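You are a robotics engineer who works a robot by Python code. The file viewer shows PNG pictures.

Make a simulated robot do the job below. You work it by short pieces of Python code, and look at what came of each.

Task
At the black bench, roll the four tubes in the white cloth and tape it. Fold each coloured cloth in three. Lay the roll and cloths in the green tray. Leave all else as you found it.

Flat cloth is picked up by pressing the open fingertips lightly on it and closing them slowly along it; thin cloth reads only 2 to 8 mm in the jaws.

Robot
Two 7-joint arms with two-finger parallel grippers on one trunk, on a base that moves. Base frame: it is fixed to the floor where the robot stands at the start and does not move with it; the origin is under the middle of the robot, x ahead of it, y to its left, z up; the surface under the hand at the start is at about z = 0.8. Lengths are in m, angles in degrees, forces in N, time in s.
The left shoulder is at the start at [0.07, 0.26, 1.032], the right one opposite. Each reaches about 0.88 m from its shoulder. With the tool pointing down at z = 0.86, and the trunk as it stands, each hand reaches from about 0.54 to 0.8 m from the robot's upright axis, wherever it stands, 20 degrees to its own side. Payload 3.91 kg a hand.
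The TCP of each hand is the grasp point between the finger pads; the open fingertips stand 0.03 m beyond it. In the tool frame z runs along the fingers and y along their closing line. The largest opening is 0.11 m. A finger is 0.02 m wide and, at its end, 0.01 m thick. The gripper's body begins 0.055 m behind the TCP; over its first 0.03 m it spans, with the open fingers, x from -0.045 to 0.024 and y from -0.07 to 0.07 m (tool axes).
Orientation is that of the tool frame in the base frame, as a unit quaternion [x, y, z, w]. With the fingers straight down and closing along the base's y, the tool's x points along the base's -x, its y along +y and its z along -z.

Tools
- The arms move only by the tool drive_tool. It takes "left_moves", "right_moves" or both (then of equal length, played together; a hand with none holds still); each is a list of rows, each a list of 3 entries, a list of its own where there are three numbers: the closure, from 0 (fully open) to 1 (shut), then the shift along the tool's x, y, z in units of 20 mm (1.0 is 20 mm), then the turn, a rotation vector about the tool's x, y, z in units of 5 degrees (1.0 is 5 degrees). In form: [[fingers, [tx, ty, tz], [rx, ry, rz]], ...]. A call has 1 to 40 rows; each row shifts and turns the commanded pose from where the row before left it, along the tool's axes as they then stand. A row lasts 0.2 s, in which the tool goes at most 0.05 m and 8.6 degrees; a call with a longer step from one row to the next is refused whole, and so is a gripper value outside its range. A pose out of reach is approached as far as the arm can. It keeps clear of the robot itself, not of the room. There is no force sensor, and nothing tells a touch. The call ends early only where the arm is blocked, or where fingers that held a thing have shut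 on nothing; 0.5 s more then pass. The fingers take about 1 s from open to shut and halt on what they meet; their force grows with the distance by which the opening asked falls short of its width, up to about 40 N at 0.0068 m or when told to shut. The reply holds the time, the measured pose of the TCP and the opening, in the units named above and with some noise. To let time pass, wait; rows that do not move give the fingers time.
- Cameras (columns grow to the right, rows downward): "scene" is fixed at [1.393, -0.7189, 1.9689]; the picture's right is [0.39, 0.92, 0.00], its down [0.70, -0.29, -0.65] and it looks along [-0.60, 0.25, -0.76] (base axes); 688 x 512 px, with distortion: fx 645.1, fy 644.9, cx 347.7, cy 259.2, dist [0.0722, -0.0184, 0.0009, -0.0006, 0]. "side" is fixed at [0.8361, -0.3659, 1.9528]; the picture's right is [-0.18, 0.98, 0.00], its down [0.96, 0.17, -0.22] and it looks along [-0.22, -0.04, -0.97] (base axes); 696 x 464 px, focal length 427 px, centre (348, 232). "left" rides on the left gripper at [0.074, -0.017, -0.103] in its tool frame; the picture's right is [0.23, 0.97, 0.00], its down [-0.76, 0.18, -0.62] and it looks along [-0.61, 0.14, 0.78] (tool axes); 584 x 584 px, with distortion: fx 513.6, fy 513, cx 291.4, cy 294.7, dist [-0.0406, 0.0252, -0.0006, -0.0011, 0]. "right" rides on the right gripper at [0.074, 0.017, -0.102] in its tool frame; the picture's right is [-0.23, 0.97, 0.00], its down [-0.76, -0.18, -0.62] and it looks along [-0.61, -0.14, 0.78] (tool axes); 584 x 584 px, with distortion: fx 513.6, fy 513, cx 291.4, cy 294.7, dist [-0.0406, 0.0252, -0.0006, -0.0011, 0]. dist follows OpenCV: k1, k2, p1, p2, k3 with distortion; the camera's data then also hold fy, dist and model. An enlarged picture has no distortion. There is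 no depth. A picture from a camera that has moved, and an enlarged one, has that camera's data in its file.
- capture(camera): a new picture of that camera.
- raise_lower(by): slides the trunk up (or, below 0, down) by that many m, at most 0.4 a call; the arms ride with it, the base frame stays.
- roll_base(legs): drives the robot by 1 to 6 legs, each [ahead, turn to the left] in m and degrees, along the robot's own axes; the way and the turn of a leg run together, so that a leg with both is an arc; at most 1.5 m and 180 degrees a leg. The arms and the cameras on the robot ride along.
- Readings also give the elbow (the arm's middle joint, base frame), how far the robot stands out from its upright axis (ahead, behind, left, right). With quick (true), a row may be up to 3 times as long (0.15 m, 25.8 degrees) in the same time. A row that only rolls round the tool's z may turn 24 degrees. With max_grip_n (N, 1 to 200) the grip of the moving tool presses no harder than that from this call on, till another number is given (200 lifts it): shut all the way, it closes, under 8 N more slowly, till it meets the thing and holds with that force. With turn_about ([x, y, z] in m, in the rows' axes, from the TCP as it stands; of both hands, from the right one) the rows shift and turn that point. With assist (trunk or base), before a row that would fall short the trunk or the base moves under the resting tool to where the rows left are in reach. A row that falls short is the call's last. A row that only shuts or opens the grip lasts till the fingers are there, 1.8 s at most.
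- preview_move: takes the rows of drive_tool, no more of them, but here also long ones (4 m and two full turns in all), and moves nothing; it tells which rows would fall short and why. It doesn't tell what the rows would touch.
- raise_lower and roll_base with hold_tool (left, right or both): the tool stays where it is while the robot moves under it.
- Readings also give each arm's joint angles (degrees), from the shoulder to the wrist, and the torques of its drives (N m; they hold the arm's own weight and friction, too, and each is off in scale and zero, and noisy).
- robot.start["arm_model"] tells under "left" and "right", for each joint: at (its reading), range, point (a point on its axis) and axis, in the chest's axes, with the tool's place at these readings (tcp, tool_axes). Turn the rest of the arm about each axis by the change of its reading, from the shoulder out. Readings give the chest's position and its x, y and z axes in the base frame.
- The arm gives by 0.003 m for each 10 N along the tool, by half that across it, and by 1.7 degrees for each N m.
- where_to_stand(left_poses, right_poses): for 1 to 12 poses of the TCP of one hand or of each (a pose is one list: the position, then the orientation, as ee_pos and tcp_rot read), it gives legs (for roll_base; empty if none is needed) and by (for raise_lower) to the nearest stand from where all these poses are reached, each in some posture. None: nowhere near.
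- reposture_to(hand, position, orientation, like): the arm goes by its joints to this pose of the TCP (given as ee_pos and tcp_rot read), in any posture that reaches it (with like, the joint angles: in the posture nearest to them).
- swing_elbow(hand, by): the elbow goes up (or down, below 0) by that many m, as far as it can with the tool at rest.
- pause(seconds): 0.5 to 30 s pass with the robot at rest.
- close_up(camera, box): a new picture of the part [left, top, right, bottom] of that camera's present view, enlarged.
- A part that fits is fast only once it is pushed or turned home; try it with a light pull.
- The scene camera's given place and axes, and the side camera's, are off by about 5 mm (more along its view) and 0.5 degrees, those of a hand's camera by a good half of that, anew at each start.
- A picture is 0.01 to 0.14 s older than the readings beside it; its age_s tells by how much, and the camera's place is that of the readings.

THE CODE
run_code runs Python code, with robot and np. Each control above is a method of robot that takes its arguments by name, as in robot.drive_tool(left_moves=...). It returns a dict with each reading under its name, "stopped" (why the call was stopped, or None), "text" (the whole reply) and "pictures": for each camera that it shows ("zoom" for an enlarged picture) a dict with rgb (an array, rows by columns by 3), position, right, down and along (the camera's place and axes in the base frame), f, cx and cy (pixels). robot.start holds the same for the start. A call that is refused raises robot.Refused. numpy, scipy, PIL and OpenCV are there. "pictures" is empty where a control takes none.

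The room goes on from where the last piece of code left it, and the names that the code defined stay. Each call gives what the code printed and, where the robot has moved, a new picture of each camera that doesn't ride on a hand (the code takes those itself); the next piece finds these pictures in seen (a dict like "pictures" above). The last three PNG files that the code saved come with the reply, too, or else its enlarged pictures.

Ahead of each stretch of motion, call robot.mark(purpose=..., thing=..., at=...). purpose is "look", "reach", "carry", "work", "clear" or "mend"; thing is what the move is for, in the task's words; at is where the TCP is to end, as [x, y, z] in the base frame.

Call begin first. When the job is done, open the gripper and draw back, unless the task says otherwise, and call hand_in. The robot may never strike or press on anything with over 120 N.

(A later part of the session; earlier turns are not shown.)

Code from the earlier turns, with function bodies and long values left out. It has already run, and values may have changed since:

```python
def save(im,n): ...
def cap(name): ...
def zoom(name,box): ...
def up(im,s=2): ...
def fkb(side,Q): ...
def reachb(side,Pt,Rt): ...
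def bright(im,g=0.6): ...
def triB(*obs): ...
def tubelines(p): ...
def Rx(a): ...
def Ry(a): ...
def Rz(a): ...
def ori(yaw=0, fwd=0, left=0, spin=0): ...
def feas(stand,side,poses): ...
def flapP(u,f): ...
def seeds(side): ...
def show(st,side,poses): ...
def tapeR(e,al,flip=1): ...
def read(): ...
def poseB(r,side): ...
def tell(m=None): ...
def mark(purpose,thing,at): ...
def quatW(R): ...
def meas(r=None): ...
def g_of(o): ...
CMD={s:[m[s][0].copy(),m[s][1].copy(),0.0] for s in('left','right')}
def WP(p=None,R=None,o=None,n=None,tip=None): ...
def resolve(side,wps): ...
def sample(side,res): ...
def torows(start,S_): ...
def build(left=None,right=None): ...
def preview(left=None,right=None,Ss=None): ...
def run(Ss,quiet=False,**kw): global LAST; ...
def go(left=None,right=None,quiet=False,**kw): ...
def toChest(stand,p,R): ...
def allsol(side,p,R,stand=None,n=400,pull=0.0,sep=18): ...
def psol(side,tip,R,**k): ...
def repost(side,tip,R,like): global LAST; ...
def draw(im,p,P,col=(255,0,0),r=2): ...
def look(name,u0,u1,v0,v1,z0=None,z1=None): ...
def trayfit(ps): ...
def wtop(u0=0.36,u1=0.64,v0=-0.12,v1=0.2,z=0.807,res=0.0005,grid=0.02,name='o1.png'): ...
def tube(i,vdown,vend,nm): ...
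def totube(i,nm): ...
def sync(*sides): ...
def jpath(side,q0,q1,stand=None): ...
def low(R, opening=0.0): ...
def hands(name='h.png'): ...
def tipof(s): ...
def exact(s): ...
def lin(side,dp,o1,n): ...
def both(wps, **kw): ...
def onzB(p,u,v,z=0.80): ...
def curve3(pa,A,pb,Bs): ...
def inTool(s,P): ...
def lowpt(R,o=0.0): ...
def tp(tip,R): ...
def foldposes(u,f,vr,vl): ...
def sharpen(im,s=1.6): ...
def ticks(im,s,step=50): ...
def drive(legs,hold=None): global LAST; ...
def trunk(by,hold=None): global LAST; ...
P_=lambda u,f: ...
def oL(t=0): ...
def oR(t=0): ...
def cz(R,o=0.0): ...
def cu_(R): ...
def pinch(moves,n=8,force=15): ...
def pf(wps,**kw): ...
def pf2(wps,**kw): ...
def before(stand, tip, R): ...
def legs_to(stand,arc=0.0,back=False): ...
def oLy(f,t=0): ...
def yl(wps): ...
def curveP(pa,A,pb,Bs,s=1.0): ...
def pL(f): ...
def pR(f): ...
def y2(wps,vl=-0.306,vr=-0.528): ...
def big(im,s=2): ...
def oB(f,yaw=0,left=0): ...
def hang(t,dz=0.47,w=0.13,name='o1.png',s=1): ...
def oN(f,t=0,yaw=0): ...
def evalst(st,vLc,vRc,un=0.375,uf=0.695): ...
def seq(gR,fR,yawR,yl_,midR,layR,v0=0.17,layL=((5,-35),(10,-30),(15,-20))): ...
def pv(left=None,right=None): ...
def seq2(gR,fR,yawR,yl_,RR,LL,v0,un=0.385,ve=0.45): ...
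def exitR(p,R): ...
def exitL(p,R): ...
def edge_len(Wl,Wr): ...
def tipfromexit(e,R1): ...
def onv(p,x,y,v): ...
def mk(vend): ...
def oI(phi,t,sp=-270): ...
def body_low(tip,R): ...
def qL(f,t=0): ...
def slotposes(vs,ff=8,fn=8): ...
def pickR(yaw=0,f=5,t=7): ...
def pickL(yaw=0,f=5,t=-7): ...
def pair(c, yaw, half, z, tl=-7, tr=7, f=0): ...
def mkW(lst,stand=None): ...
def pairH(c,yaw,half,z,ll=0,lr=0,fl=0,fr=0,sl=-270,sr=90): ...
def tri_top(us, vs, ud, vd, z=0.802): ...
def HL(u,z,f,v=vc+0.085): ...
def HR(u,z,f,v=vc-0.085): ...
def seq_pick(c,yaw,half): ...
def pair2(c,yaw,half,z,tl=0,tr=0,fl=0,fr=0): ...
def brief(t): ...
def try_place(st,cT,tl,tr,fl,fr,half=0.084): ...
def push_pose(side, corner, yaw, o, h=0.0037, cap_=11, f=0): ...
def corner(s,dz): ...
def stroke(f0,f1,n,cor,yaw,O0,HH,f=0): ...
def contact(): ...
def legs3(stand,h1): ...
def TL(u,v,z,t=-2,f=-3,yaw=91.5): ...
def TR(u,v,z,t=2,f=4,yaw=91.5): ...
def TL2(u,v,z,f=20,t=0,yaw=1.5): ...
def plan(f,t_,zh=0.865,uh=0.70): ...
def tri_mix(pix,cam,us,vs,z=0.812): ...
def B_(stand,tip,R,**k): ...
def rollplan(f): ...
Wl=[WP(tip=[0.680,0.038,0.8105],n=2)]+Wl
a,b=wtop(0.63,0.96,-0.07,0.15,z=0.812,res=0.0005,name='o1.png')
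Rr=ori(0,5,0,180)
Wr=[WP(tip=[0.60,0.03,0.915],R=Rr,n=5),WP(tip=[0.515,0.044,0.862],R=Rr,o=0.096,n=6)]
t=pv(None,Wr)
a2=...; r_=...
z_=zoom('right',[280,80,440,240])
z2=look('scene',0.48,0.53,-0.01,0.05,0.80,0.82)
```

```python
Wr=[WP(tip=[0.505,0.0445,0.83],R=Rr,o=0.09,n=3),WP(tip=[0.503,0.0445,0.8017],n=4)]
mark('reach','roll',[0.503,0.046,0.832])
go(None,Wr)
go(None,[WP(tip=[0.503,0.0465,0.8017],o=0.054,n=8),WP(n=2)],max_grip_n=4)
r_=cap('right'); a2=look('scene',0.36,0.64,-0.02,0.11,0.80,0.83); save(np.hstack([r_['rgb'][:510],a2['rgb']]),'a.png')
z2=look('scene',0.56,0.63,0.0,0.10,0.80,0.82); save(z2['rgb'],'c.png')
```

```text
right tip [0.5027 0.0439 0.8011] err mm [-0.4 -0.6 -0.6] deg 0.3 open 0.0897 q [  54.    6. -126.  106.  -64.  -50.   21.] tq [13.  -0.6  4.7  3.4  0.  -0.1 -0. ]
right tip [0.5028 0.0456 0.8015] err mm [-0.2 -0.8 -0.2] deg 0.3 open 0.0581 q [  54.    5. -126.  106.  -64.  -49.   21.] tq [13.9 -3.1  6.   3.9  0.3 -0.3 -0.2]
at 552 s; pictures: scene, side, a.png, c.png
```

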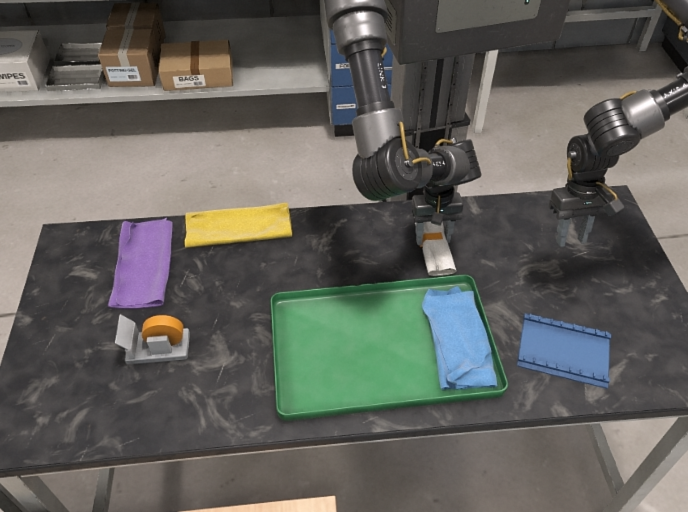

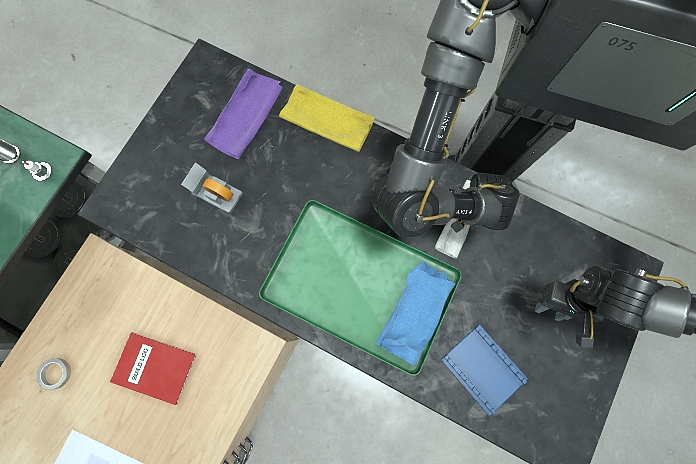

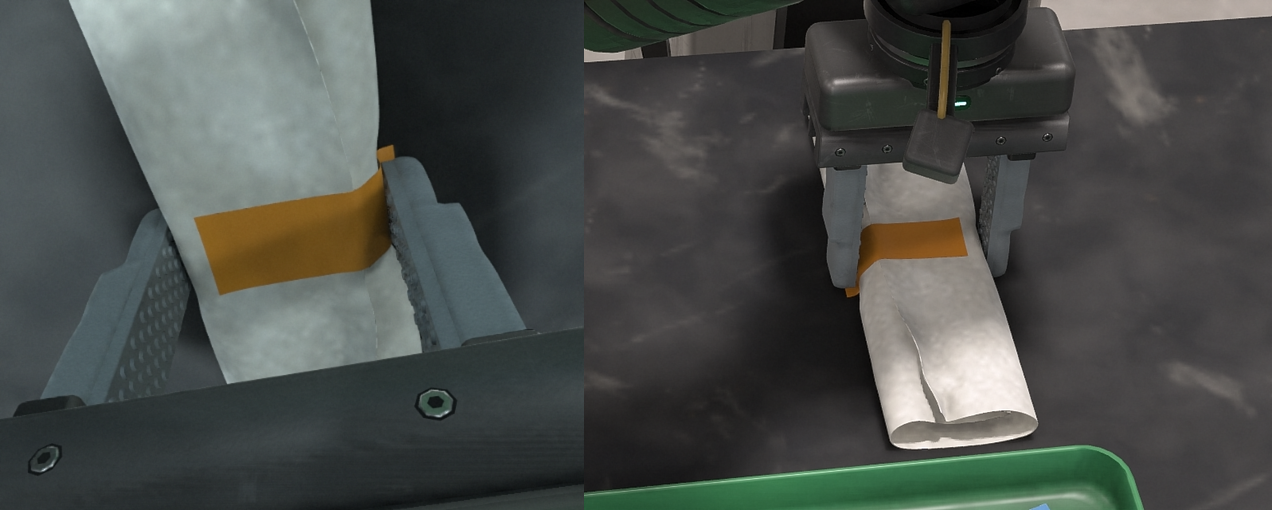

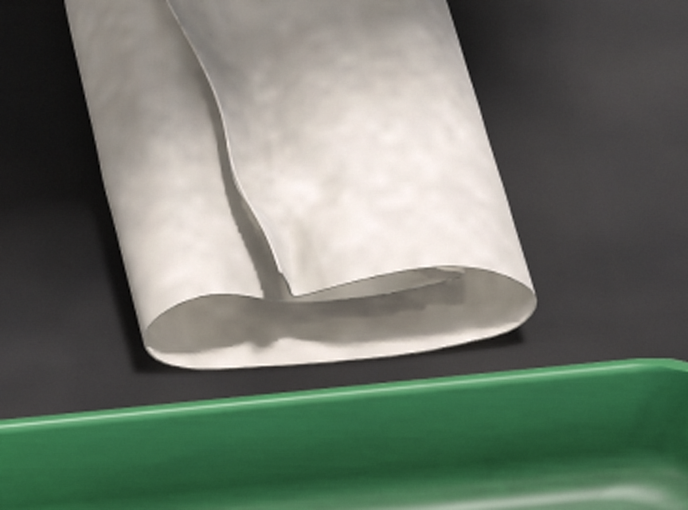

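```python
mark('carry','roll',[0.79,-0.056,0.837])
p,R,g=CMD['right']
run({'right':[(p,R,1.0)]+[(p+[0,0,dz],R,1.0) for dz in (0.001,0.003,0.006,0.010,0.014,0.016)]},max_grip_n=5)
r_=cap('right'); a2=look('scene',0.36,0.64,-0.02,0.11,0.80,0.84); save(np.hstack([r_['rgb'][:510],a2['rgb']]),'a.png')
z2=look('scene',0.56,0.63,0.0,0.10,0.81,0.84); save(z2['rgb'],'c.png')
```

```text
right tip [0.5032 0.0467 0.8173] err mm [ 0.2  0.1 -0.4] deg 0.3 open 0.0483 q [  55.    5. -125.  109.  -68.  -49.   26.] tq [13.  -1.   5.   4.  -0.  -0.1 -0.1]
at 555 s; pictures: scene, side, a.png, c.png
```

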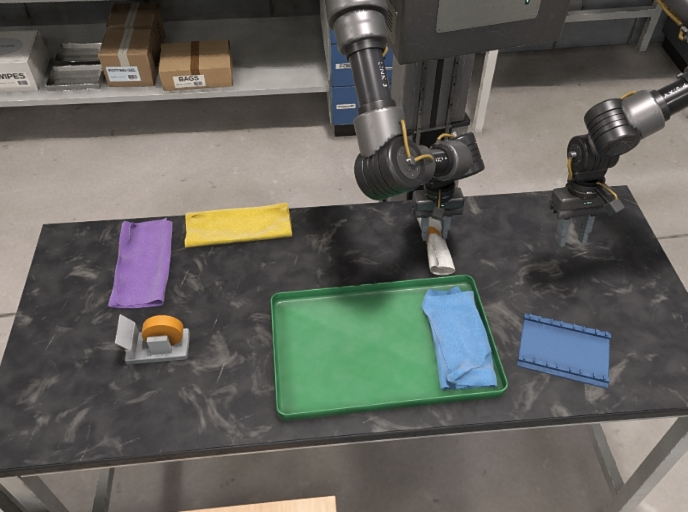

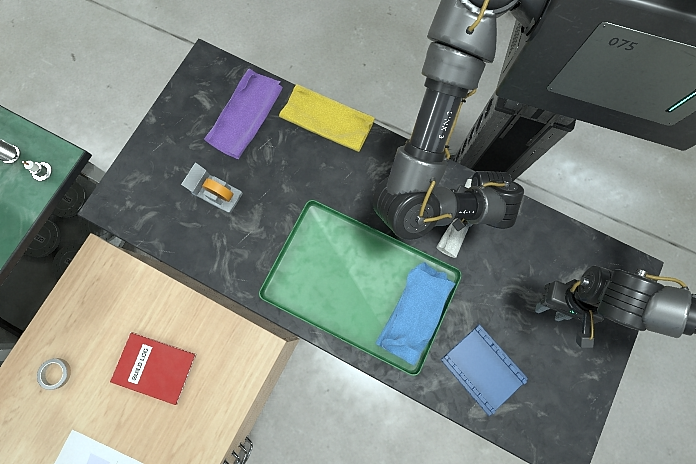

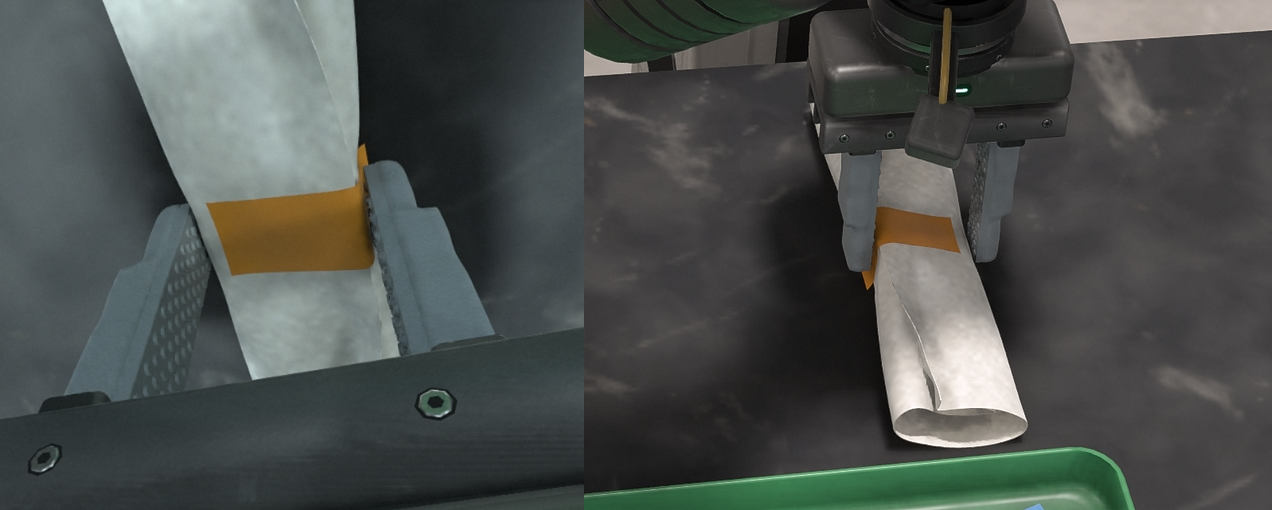

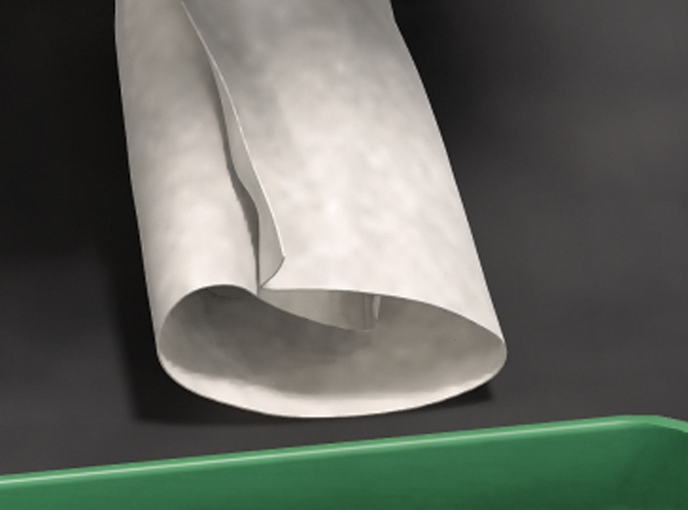

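```python
print('tape end',triB((r_,363,144),(a2,868-584,290)))
print('tape left far',triB((r_,207,203),(a2,959-584,252)),'near',triB((r_,232,275),(a2,951-584,217)))
b2=look('side',0.56,0.63,0.0,0.10,0.80,0.84)
z_=zoom('right',[280,100,440,260]); z3=look('scene',0.48,0.53,-0.01,0.09,0.80,0.84)
save(np.hstack([z_['rgb'][:464],z3['rgb'][:464],b2['rgb'][:464]]),'c.png'); print(meas()['right'][2])
```

```text
tape end (array([0.5161, 0.0195, 0.8082]), [0.0019, 0.0019])
tape left far (array([0.5142, 0.0627, 0.8268]), [0.0002, 0.0002]) near (array([0.4889, 0.0638, 0.8238]), [0.0006, 0.0006])
0.0483
at 556 s; pictures: c.png
```

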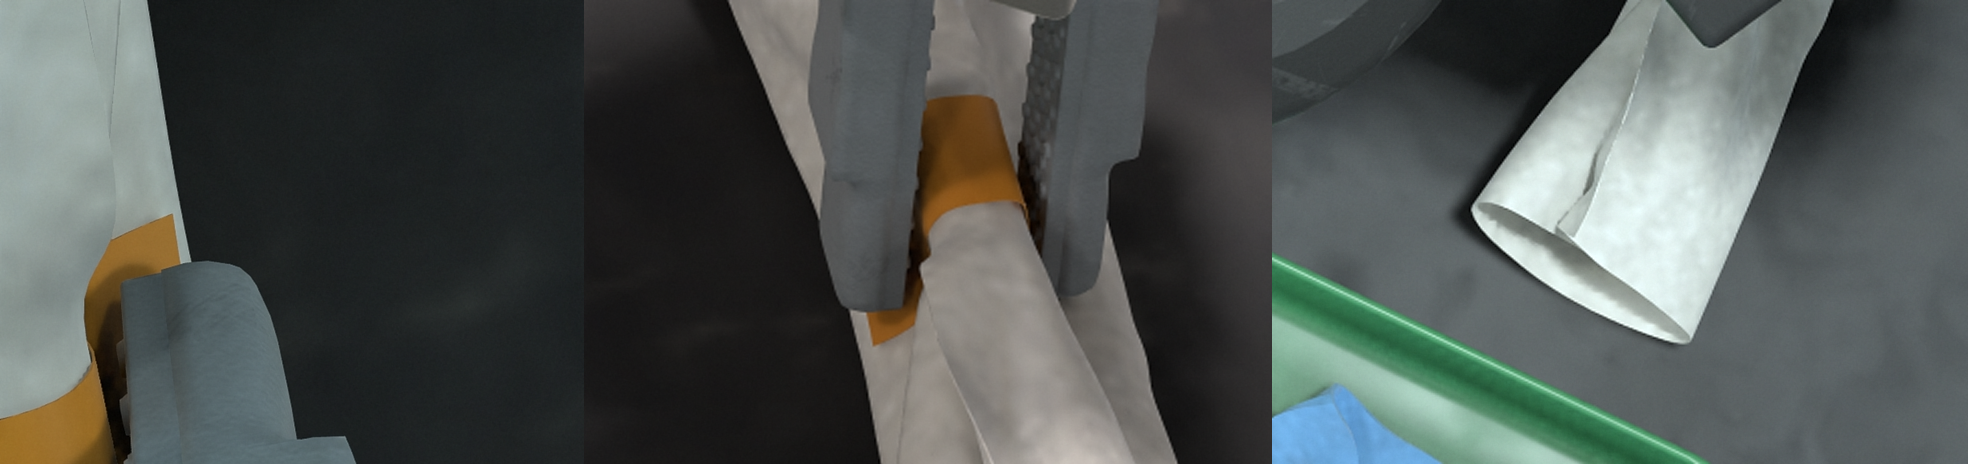

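```python
rr=robot.capture(camera='right'); print([k for k in rr.keys()]); print(rr.get('right_opening'), rr.get('clock'))
r_=cap('right'); a2=look('scene',0.36,0.64,-0.02,0.11,0.80,0.84); save(np.hstack([r_['rgb'][:510],a2['rgb']]),'a.png')
z2=look('scene',0.54,0.63,0.0,0.10,0.80,0.84); b2=look('side',0.50,0.63,0.0,0.10,0.80,0.84); save(np.hstack([z2['rgb'][:464],b2['rgb'][:464]]),'c.png')
```

```text
['stopped', 'text', 'taken', 'pictures']
None None
at 556 s; pictures: a.png, c.png
```

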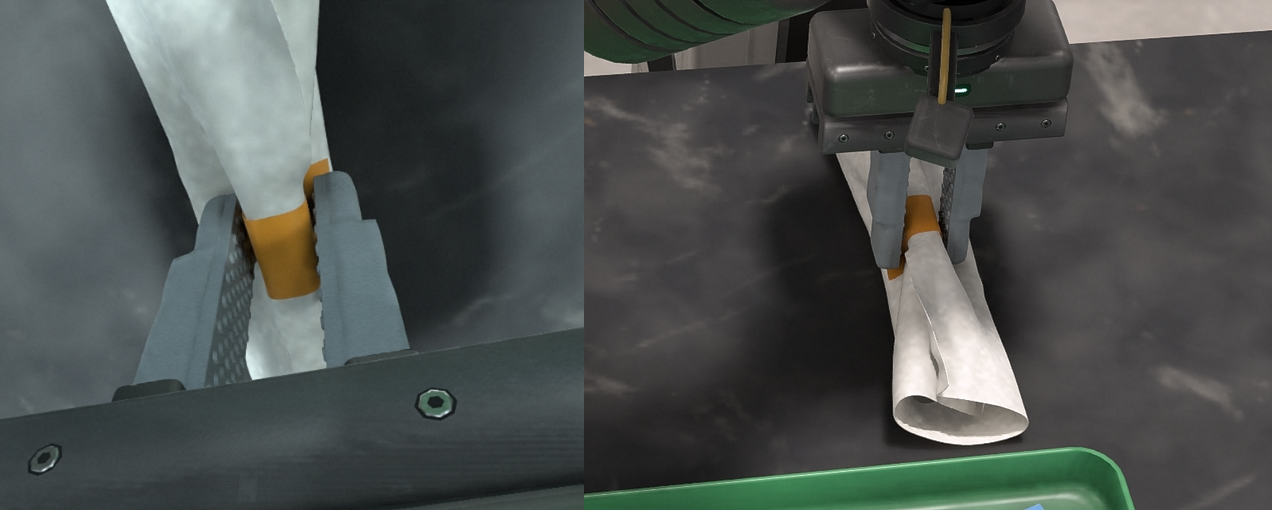

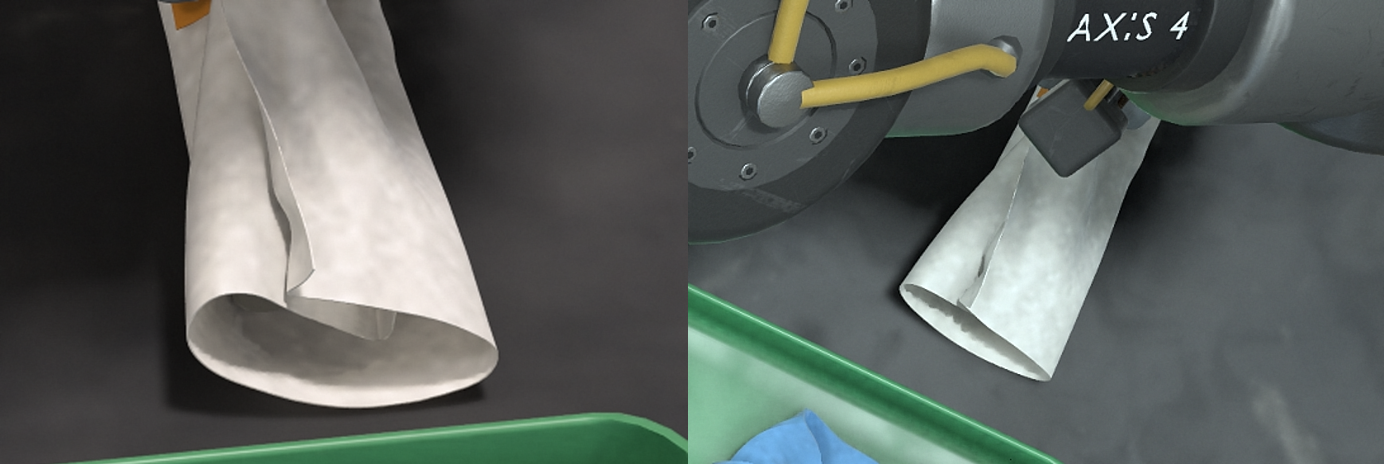

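```python
p,R,g=CMD['right']
run({'right':[(p+[0.3*dz,0,dz],R,1.0) for dz in (0.002,0.005,0.009,0.014,0.019,0.023,0.025)]},max_grip_n=7)
r_=cap('right'); a2=look('scene',0.36,0.64,-0.02,0.11,0.80,0.86); save(np.hstack([r_['rgb'][:510],a2['rgb']]),'a.png')
z2=look('scene',0.54,0.63,0.0,0.10,0.80,0.86); b2=look('side',0.50,0.63,0.0,0.10,0.80,0.86); save(np.hstack([z2['rgb'][:464],b2['rgb'][:464]]),'c.png')
l_=cap('left'); save(l_['rgb'],'h0.png')
```

```text
right tip [0.51   0.0462 0.8414] err mm [-0.7 -0.3 -1.3] deg 0.5 open 0.0072 q [  58.    4. -124.  113.  -73.  -48.   32.] tq [14.1 -2.5  5.7  4.1 -0.2  0.   0. ]
at 559 s; pictures: scene, side, a.png, c.png, h0.png
```

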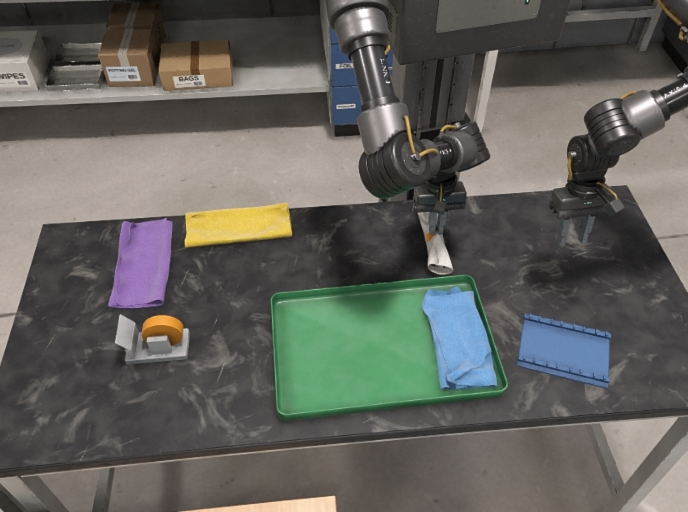

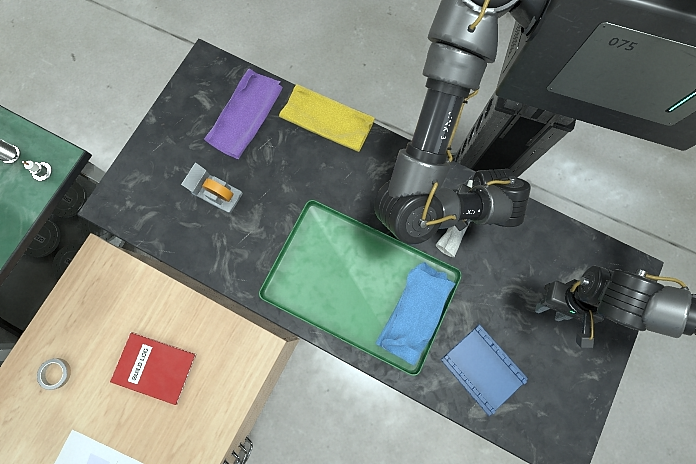

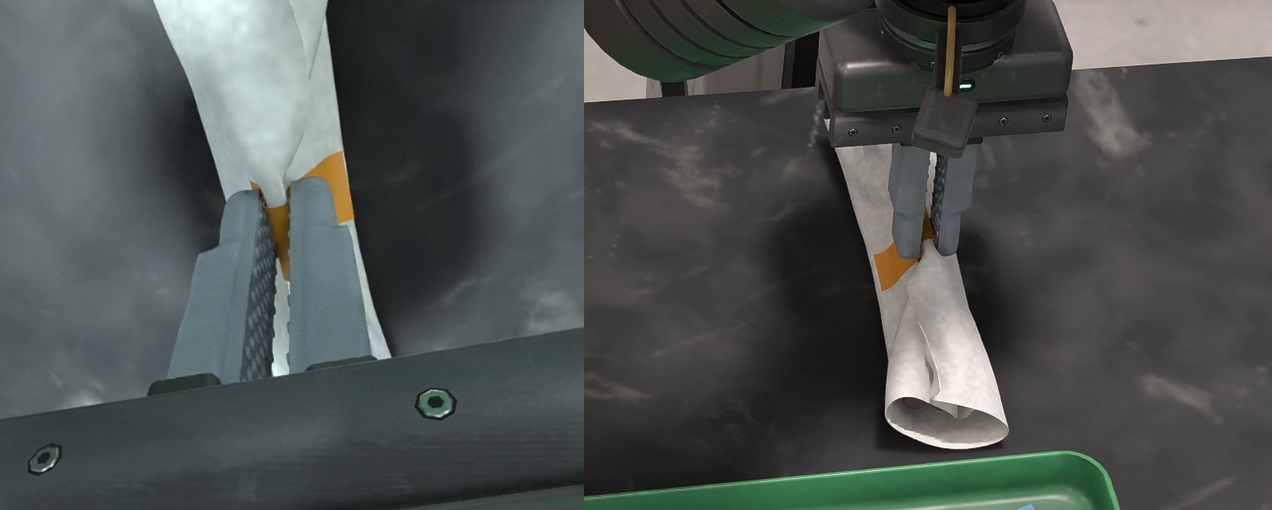

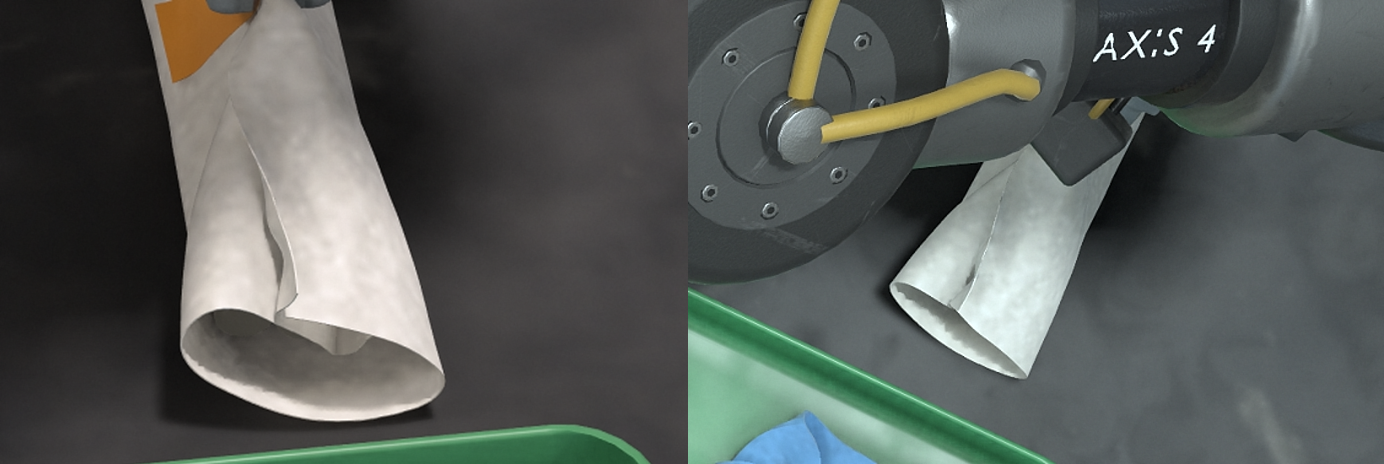

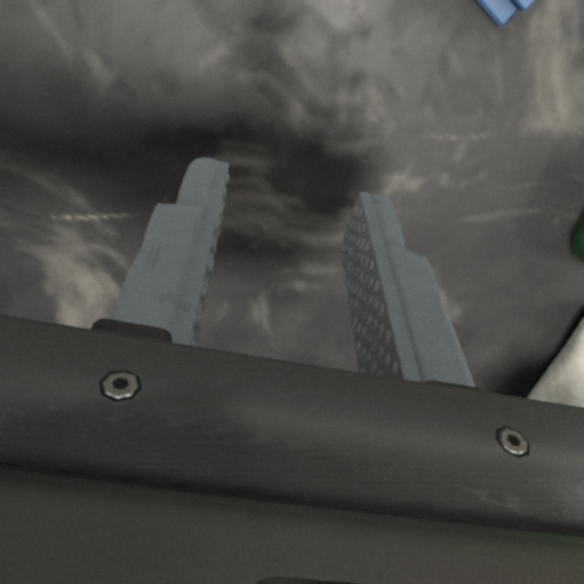

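```python
print('far right',triB((z2,181,340),(b2,202,287)),'far left',triB((z2,445,380),(b2,339,377)))
print('flap corner',triB((z2,284,316),(b2,268,310)))
r_=cap('right'); a2=look('scene',0.36,0.64,-0.02,0.11,0.80,0.86)
a3=look('scene',0.36,0.50,-0.02,0.11,0.80,0.86); b3=look('side',0.36,0.50,-0.02,0.11,0.80,0.86)
save(np.hstack([r_['rgb'][:510],a2['rgb']]),'a.png'); save(np.hstack([a3['rgb'][:464],b3['rgb'][:464]]),'c.png')
zl=zoom('left',[484,280,584,420]); save(zl['rgb'],'h0.png')
```

```text
far right (array([0.606 , 0.0121, 0.8299]), [0.0004, 0.0004]) far left (array([0.6083, 0.073 , 0.8118]), [0.0, 0.0])
flap corner (array([0.6029, 0.0362, 0.8317]), [0.0009, 0.0009])
at 559 s; pictures: a.png, c.png, h0.png
```

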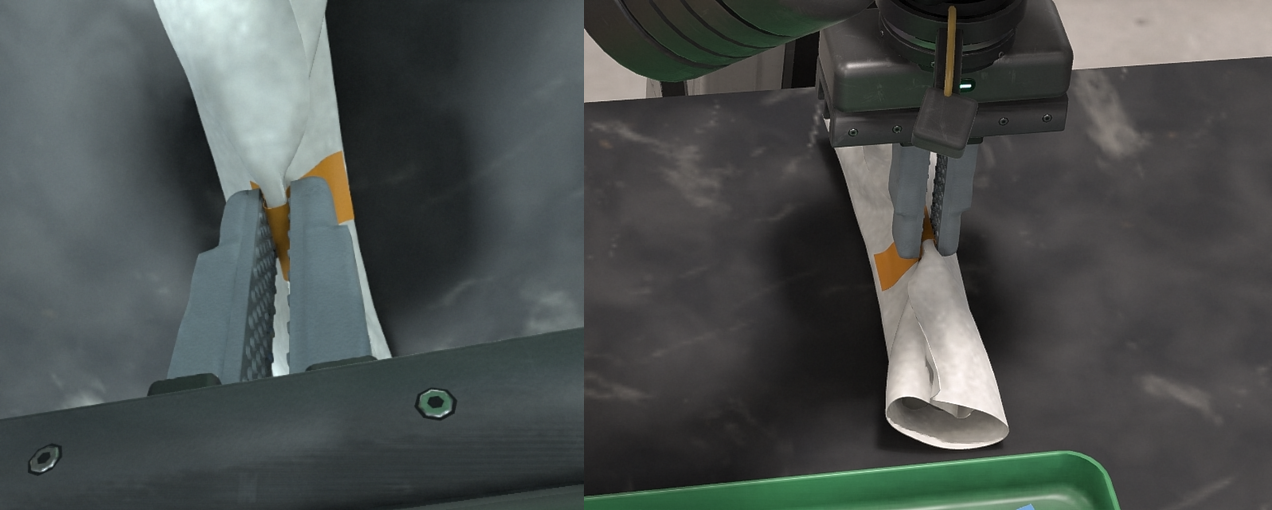

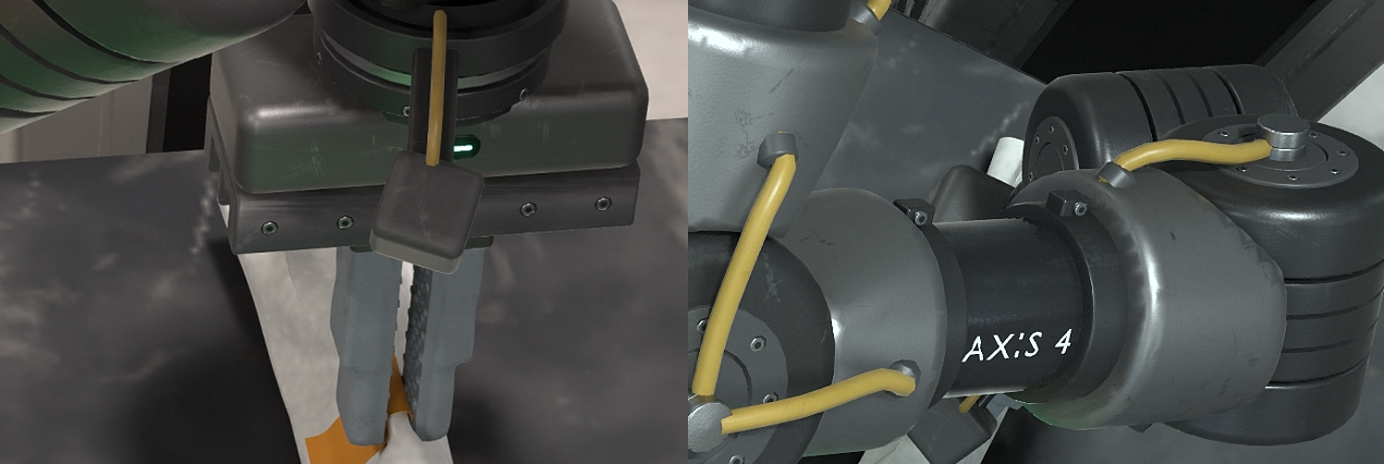

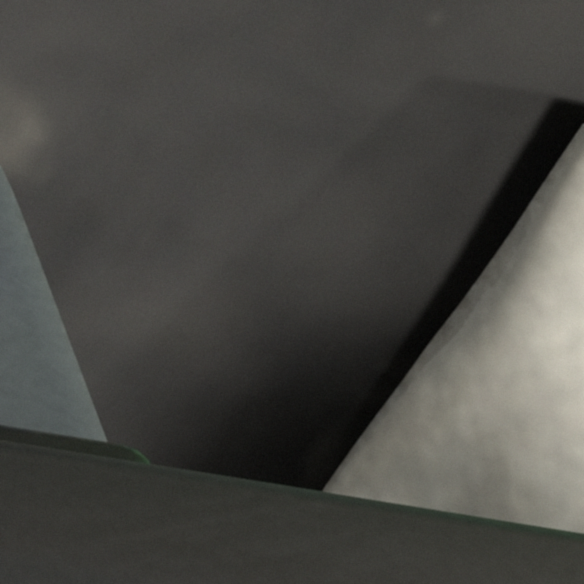

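```python
Wr=[WP(tip=[0.522,0.042,0.888],R=Rr,n=8)]
t=pv(None,Wr); print(brief(t))
go(None,Wr,max_grip_n=10)
r_=cap('right'); a2=look('scene',0.36,0.66,-0.02,0.11,0.82,0.90); save(np.hstack([r_['rgb'][:510],a2['rgb']]),'a.png')
z2=look('scene',0.55,0.65,0.0,0.10,0.83,0.90); b2=look('side',0.52,0.65,0.0,0.10,0.83,0.90); save(np.hstack([z2['rgb'][:464],b2['rgb'][:464]]),'c.png')
```

```text
OK
right tip [0.5216 0.0414 0.8879] err mm [-0.7 -0.7 -0.1] deg 0.5 open 0.0072 q [  68.    0. -129.  122.  -73.  -43.   44.] tq [14.9 -1.5  5.9  3.1 -0.2  0.1 -0. ]
at 561 s; pictures: scene, side, a.png, c.png
```

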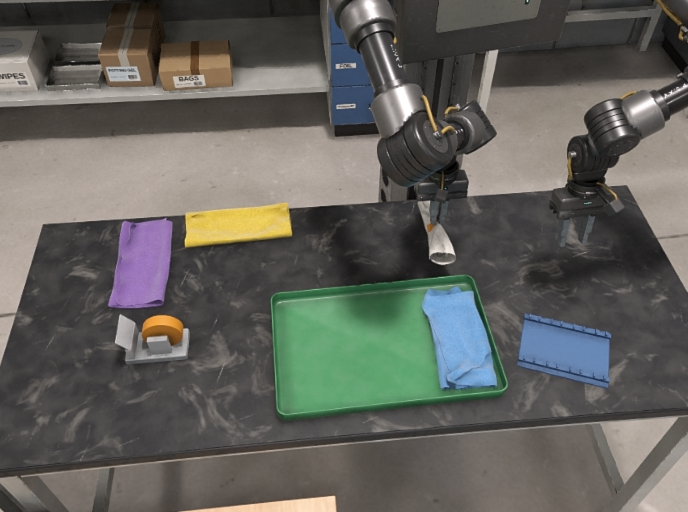

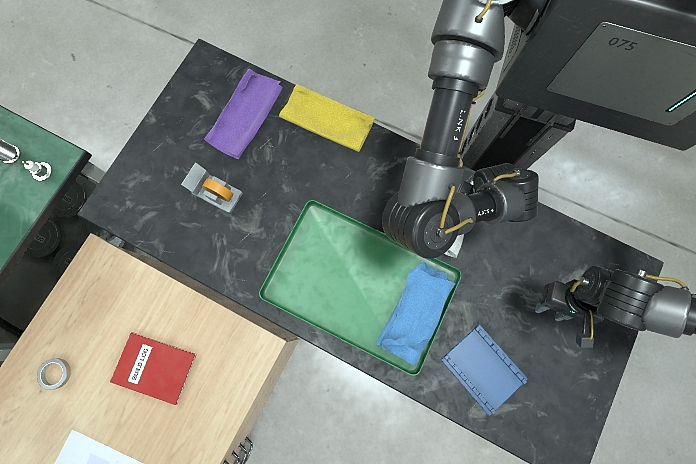

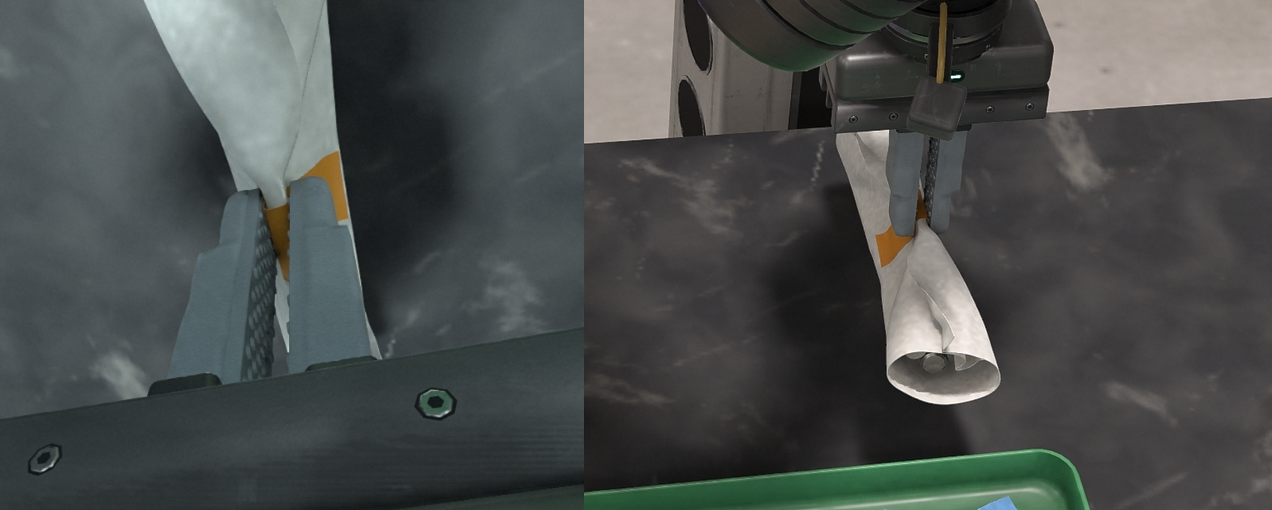

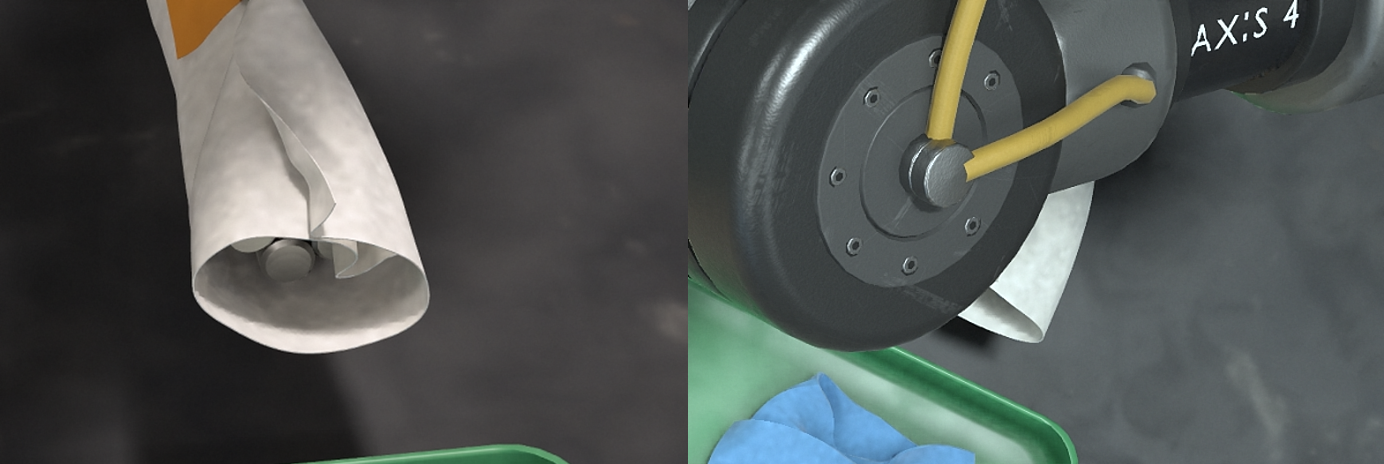

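```python
fl_=triB((z2,429,297),(b2,354,342)); print('far left',fl_)
print('lowest far',onzB(z2,312,352,0.835),onzB(z2,312,352,0.845))
Rp=ori(1.5,5,0,180)
if fl_[0][2]>0.843:
    Wr=[WP(tip=[0.60,0.015,0.90],R=Rr,n=7),WP(tip=[0.76,-0.048,0.895],R=Rp,n=10),WP(tip=[0.793,-0.056,0.862],R=Rp,n=6)]
    t=pv(None,Wr+[WP(tip=[0.793,-0.056,0.82],n=3)]); print(brief(t))
    if 'every row' in t:
        mark('carry','roll',[0.793,-0.056,0.86])
        go(None,Wr)
        r_=cap('right'); a2=look('scene',0.64,0.96,-0.14,0.03,0.80,0.87); save(np.hstack([r_['rgb'][:510],a2['rgb']]),'a.png')
        a,b=wtop(0.63,0.96,-0.14,0.05,z=0.835,res=0.0005,name='o1.png')
```

```text
far left (array([0.6213, 0.0692, 0.8695]), [0.0002, 0.0002])
lowest far [0.6076 0.0462 0.835 ] [0.6158 0.0434 0.845 ]
OK
right tip [ 0.7928 -0.056   0.8626] err mm [-0.2  0.   0.6] deg 0.3 open 0.0068 q [  76.   25. -125.   85.  -47.  -14.  -22.] tq [21.   2.3  6.3 -0.3  0.3 -0.1 -0.1]
at 567 s; pictures: scene, side, a.png, o1.png
```

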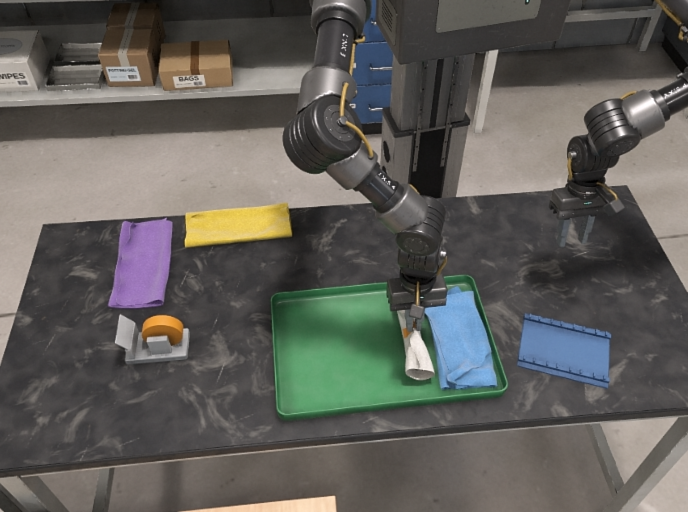

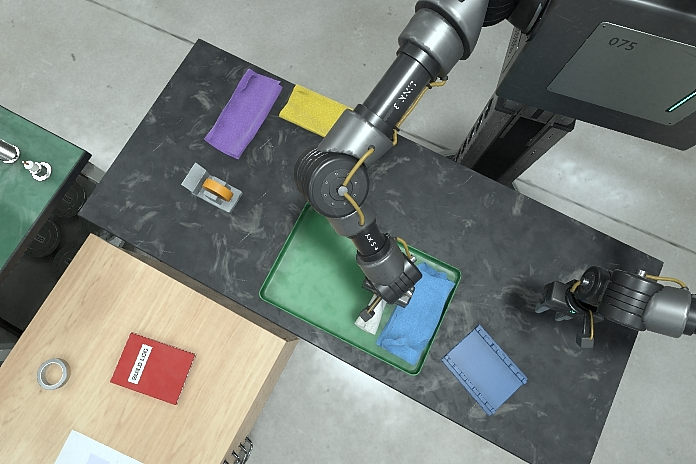

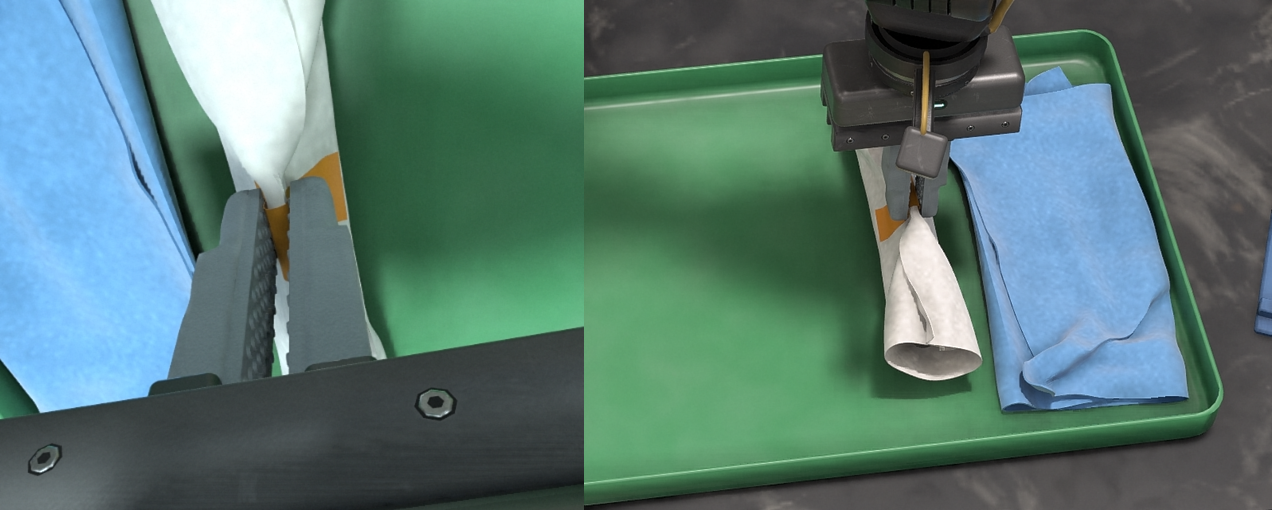

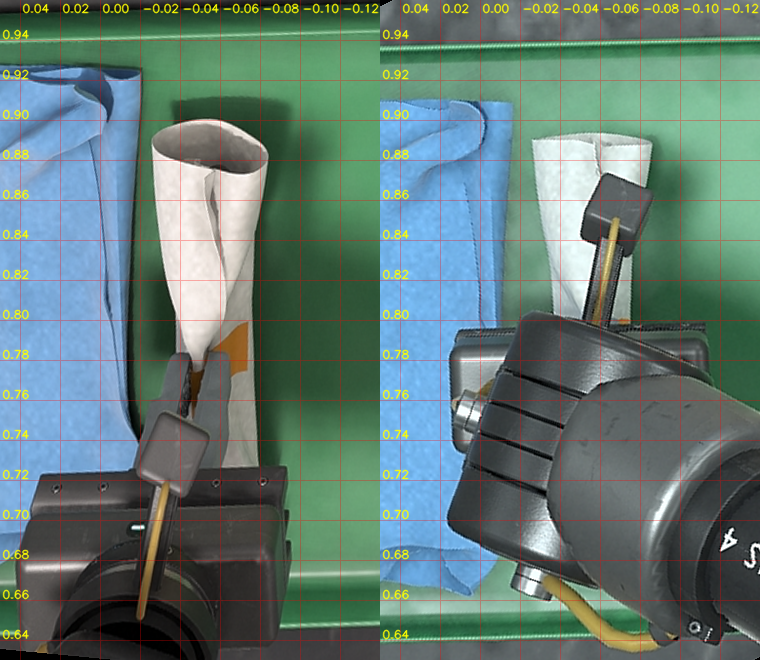

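```python
mark('carry','roll',[0.797,-0.053,0.862])
go(None,[WP(tip=[0.797,-0.053,0.846],n=4),WP(tip=[0.797,-0.053,0.833],n=4)])
r0=cap('right')
mark('clear','roll',[0.797,-0.053,0.90])
go(None,[WP(o=0.034,n=5),WP(tip=[0.795,-0.055,0.885],o=0.04,n=5)])
r_=cap('right'); a2=look('scene',0.64,0.96,-0.14,0.03,0.80,0.87); save(np.hstack([r0['rgb'][:510],r_['rgb'][:510],a2['rgb']]),'a.png')
z2=look('scene',0.76,0.93,-0.10,0.0,0.80,0.85); save(z2['rgb'],'c.png')
```

```text
right tip [ 0.7966 -0.0525  0.8344] err mm [-0.5  0.5  1.4] deg 0.3 open 0.0068 q [  73.   23. -125.   79.  -44.  -13.  -25.] tq [19.7  1.8  5.7 -0.6  0.2  0.1 -0. ]
right tip [ 0.795  -0.0545  0.8855] err mm [-0.1  0.5  0.5] deg 0.3 open 0.0407 q [  78.   26. -123.   88.  -50.  -14.  -21.] tq [20.4  1.8  6.3 -0.3  0.1  0.   0. ]
at 572 s; pictures: scene, side, a.png, c.png
```

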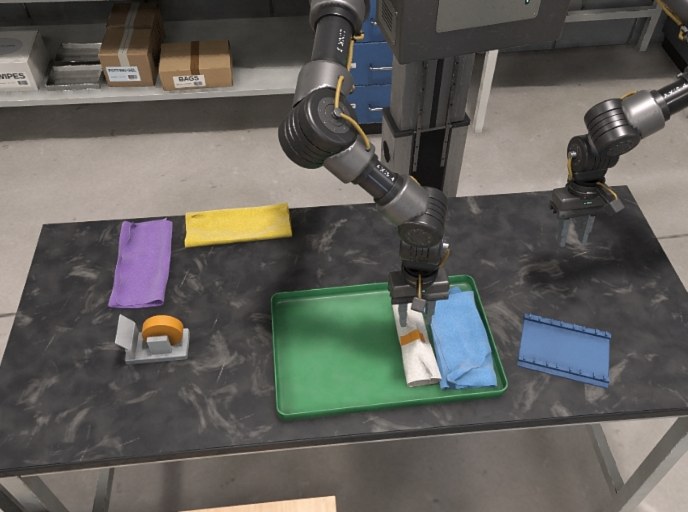

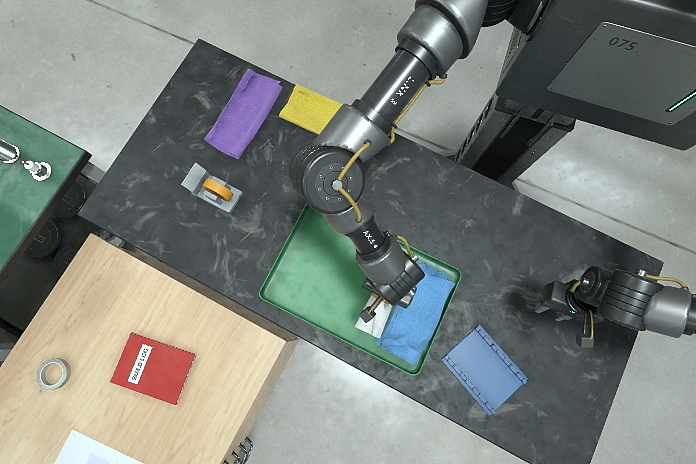

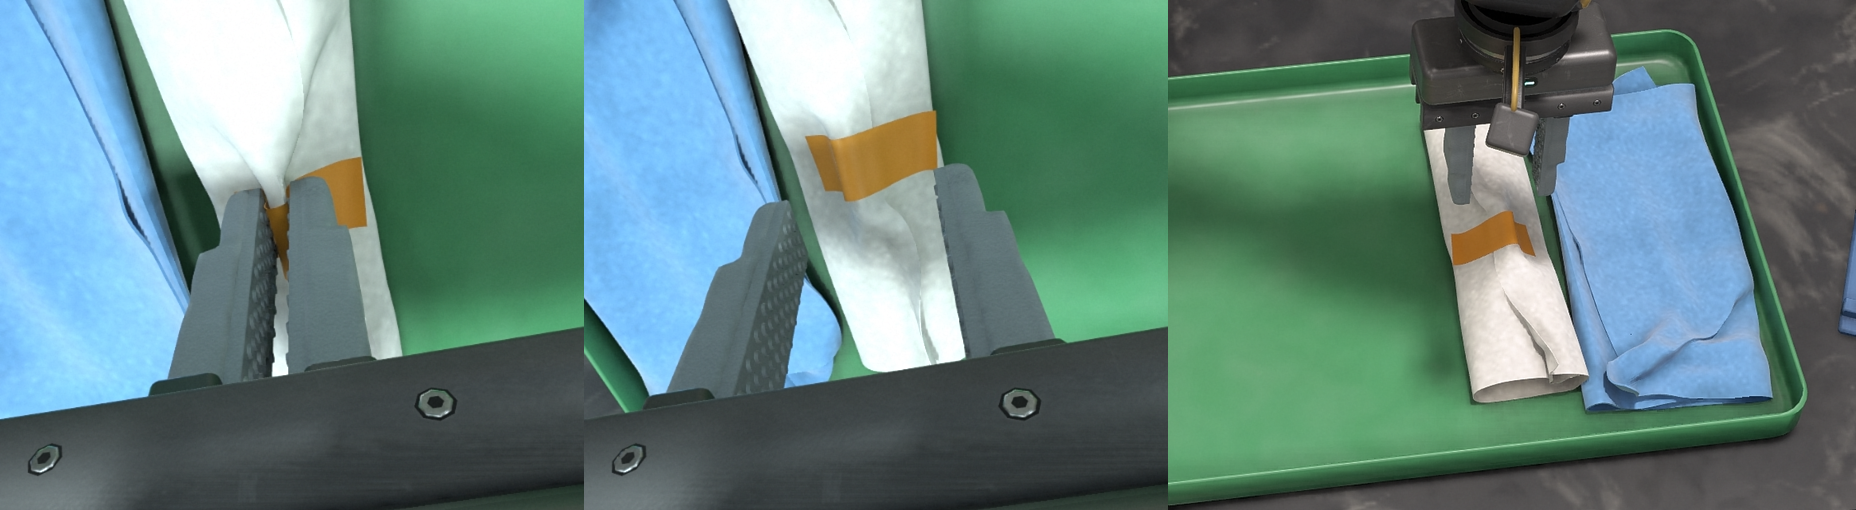

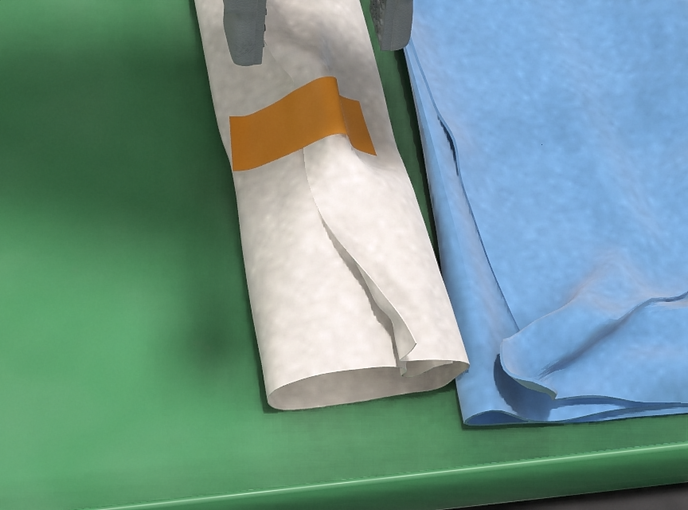

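```python
z_=zoom('right',[190,70,390,270]); save(z_['rgb'],'c.png')
def grips(c,yaw,half,z,tl=0,tr=0,fl=0,fr=0,SR=180,SL=-180):
    d=np.array([-np.sin(np.radians(yaw)),np.cos(np.radians(yaw)),0]); c=np.array([c[0],c[1],z])
    return (c+half*d,ori(yaw,fl,tl,SL)),(c-half*d,ori(yaw,fr,tr,SR))
def lead(st,yaw_rel,SR):
    # from the present arm poses to a neutral pair in front of the robot, as seen from stand st
    e=np.array([np.cos(np.radians(st[2])),np.sin(np.radians(st[2]))]); c=np.array(st[:2])+0.5*e
    return (grips(c,st[2]+yaw_rel,0.13,st[3]-0.45,-4,4,SR=SR),10)
def try_pick(st,c,yaw,half,SR=180):
    rel=(yaw-st[2]+180)%360-180
    L=[lead(st,rel/2,SR),(grips(c,yaw,half+0.018,0.86,-4,4,SR=SR),8),(grips(c,yaw,half+0.018,0.80,-4,4,SR=SR),3),(grips(c,yaw,half,0.801,-12,12,SR=SR),3),(grips(c,yaw,half-0.003,0.88,-10,10,SR=SR),3)]
    return brief(pv(*mkW(L,st)))
def try_put(st,c,yaw,half,SR=180):
    rel=(yaw-st[2]+180)%360-180
    K1,K2=((-12,5,-4,4),(-2,0,-3,3)) if yaw>0 else ((-5,12,4,-4),(0,2,3,-3))
    L=[lead(st,rel/2,SR),(grips(c,yaw,half-0.003,0.89,*K1,SR=SR),10),(grips(c,yaw,half,0.81,*K1,SR=SR),3),(grips(c,yaw,half+0.025,0.805,*K2,SR=SR),3),(grips(c,yaw,half+0.025,0.87,*K2,SR=SR),3)]
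    return brief(pv(*mkW(L,st)))
cY=(0.4045,-0.429); cP=(0.5065,-0.65); sY=(0.791,-0.152); sP=(0.794,-0.277)
def scan(fn,pos,heads,zs,*a,**k):
    for zc in zs: print('   z',zc,' '.join('%4d%s'%(h,'+' if fn((pos[0],pos[1],h,zc),*a,**k)=='OK' else '.') for h in heads))
for pos in [(0.21,-0.13),(0.21,-0.19)]:
    print(pos)
    print(' Y pick'); scan(try_pick,pos,(-65,-55,-45,-35),(1.42,1.36),cY,1.7,0.098)
    print(' Y put'); scan(try_put,pos,(5,15,25),(1.32,1.26,1.2),sY,91.5,0.098)
    print(' P pick'); scan(try_pick,pos,(-70,-60,-50),(1.36,1.30),cP,-90,0.098)
    print(' P put'); scan(try_put,pos,(-35,-25,-15),(1.32,1.26,1.2),sP,-88.5,0.098)
```

```text
(0.21, -0.13)
 Y pick
   z 1.42  -65+  -55+  -45+  -35+
   z 1.36  -65+  -55+  -45+  -35+
 Y put
   z 1.32    5.   15+   25.
   z 1.26    5.   15+   25.
   z 1.2    5.   15+   25.
 P pick
   z 1.36  -70+  -60.  -50.
   z 1.3  -70+  -60.  -50.
 P put
   z 1.32  -35.  -25.  -15.
   z 1.26  -35+  -25.  -15.
   z 1.2  -35+  -25+  -15.
(0.21, -0.19)
 Y pick
   z 1.42  -65+  -55+  -45+  -35+
   z 1.36  -65+  -55+  -45+  -35+
 Y put
   z 1.32    5.   15.   25.
   z 1.26    5.   15+   25+
   z 1.2    5.   15+   25+
 P pick
   z 1.36  -70+  -60+  -50.
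   z 1.3  -70+  -60+  -50+
 P put
   z 1.32  -35.  -25+  -15.
   z 1.26  -35.  -25+  -15.
   z 1.2  -35.  -25+  -15.
at 572 s; pictures: scene, side, c.png
```

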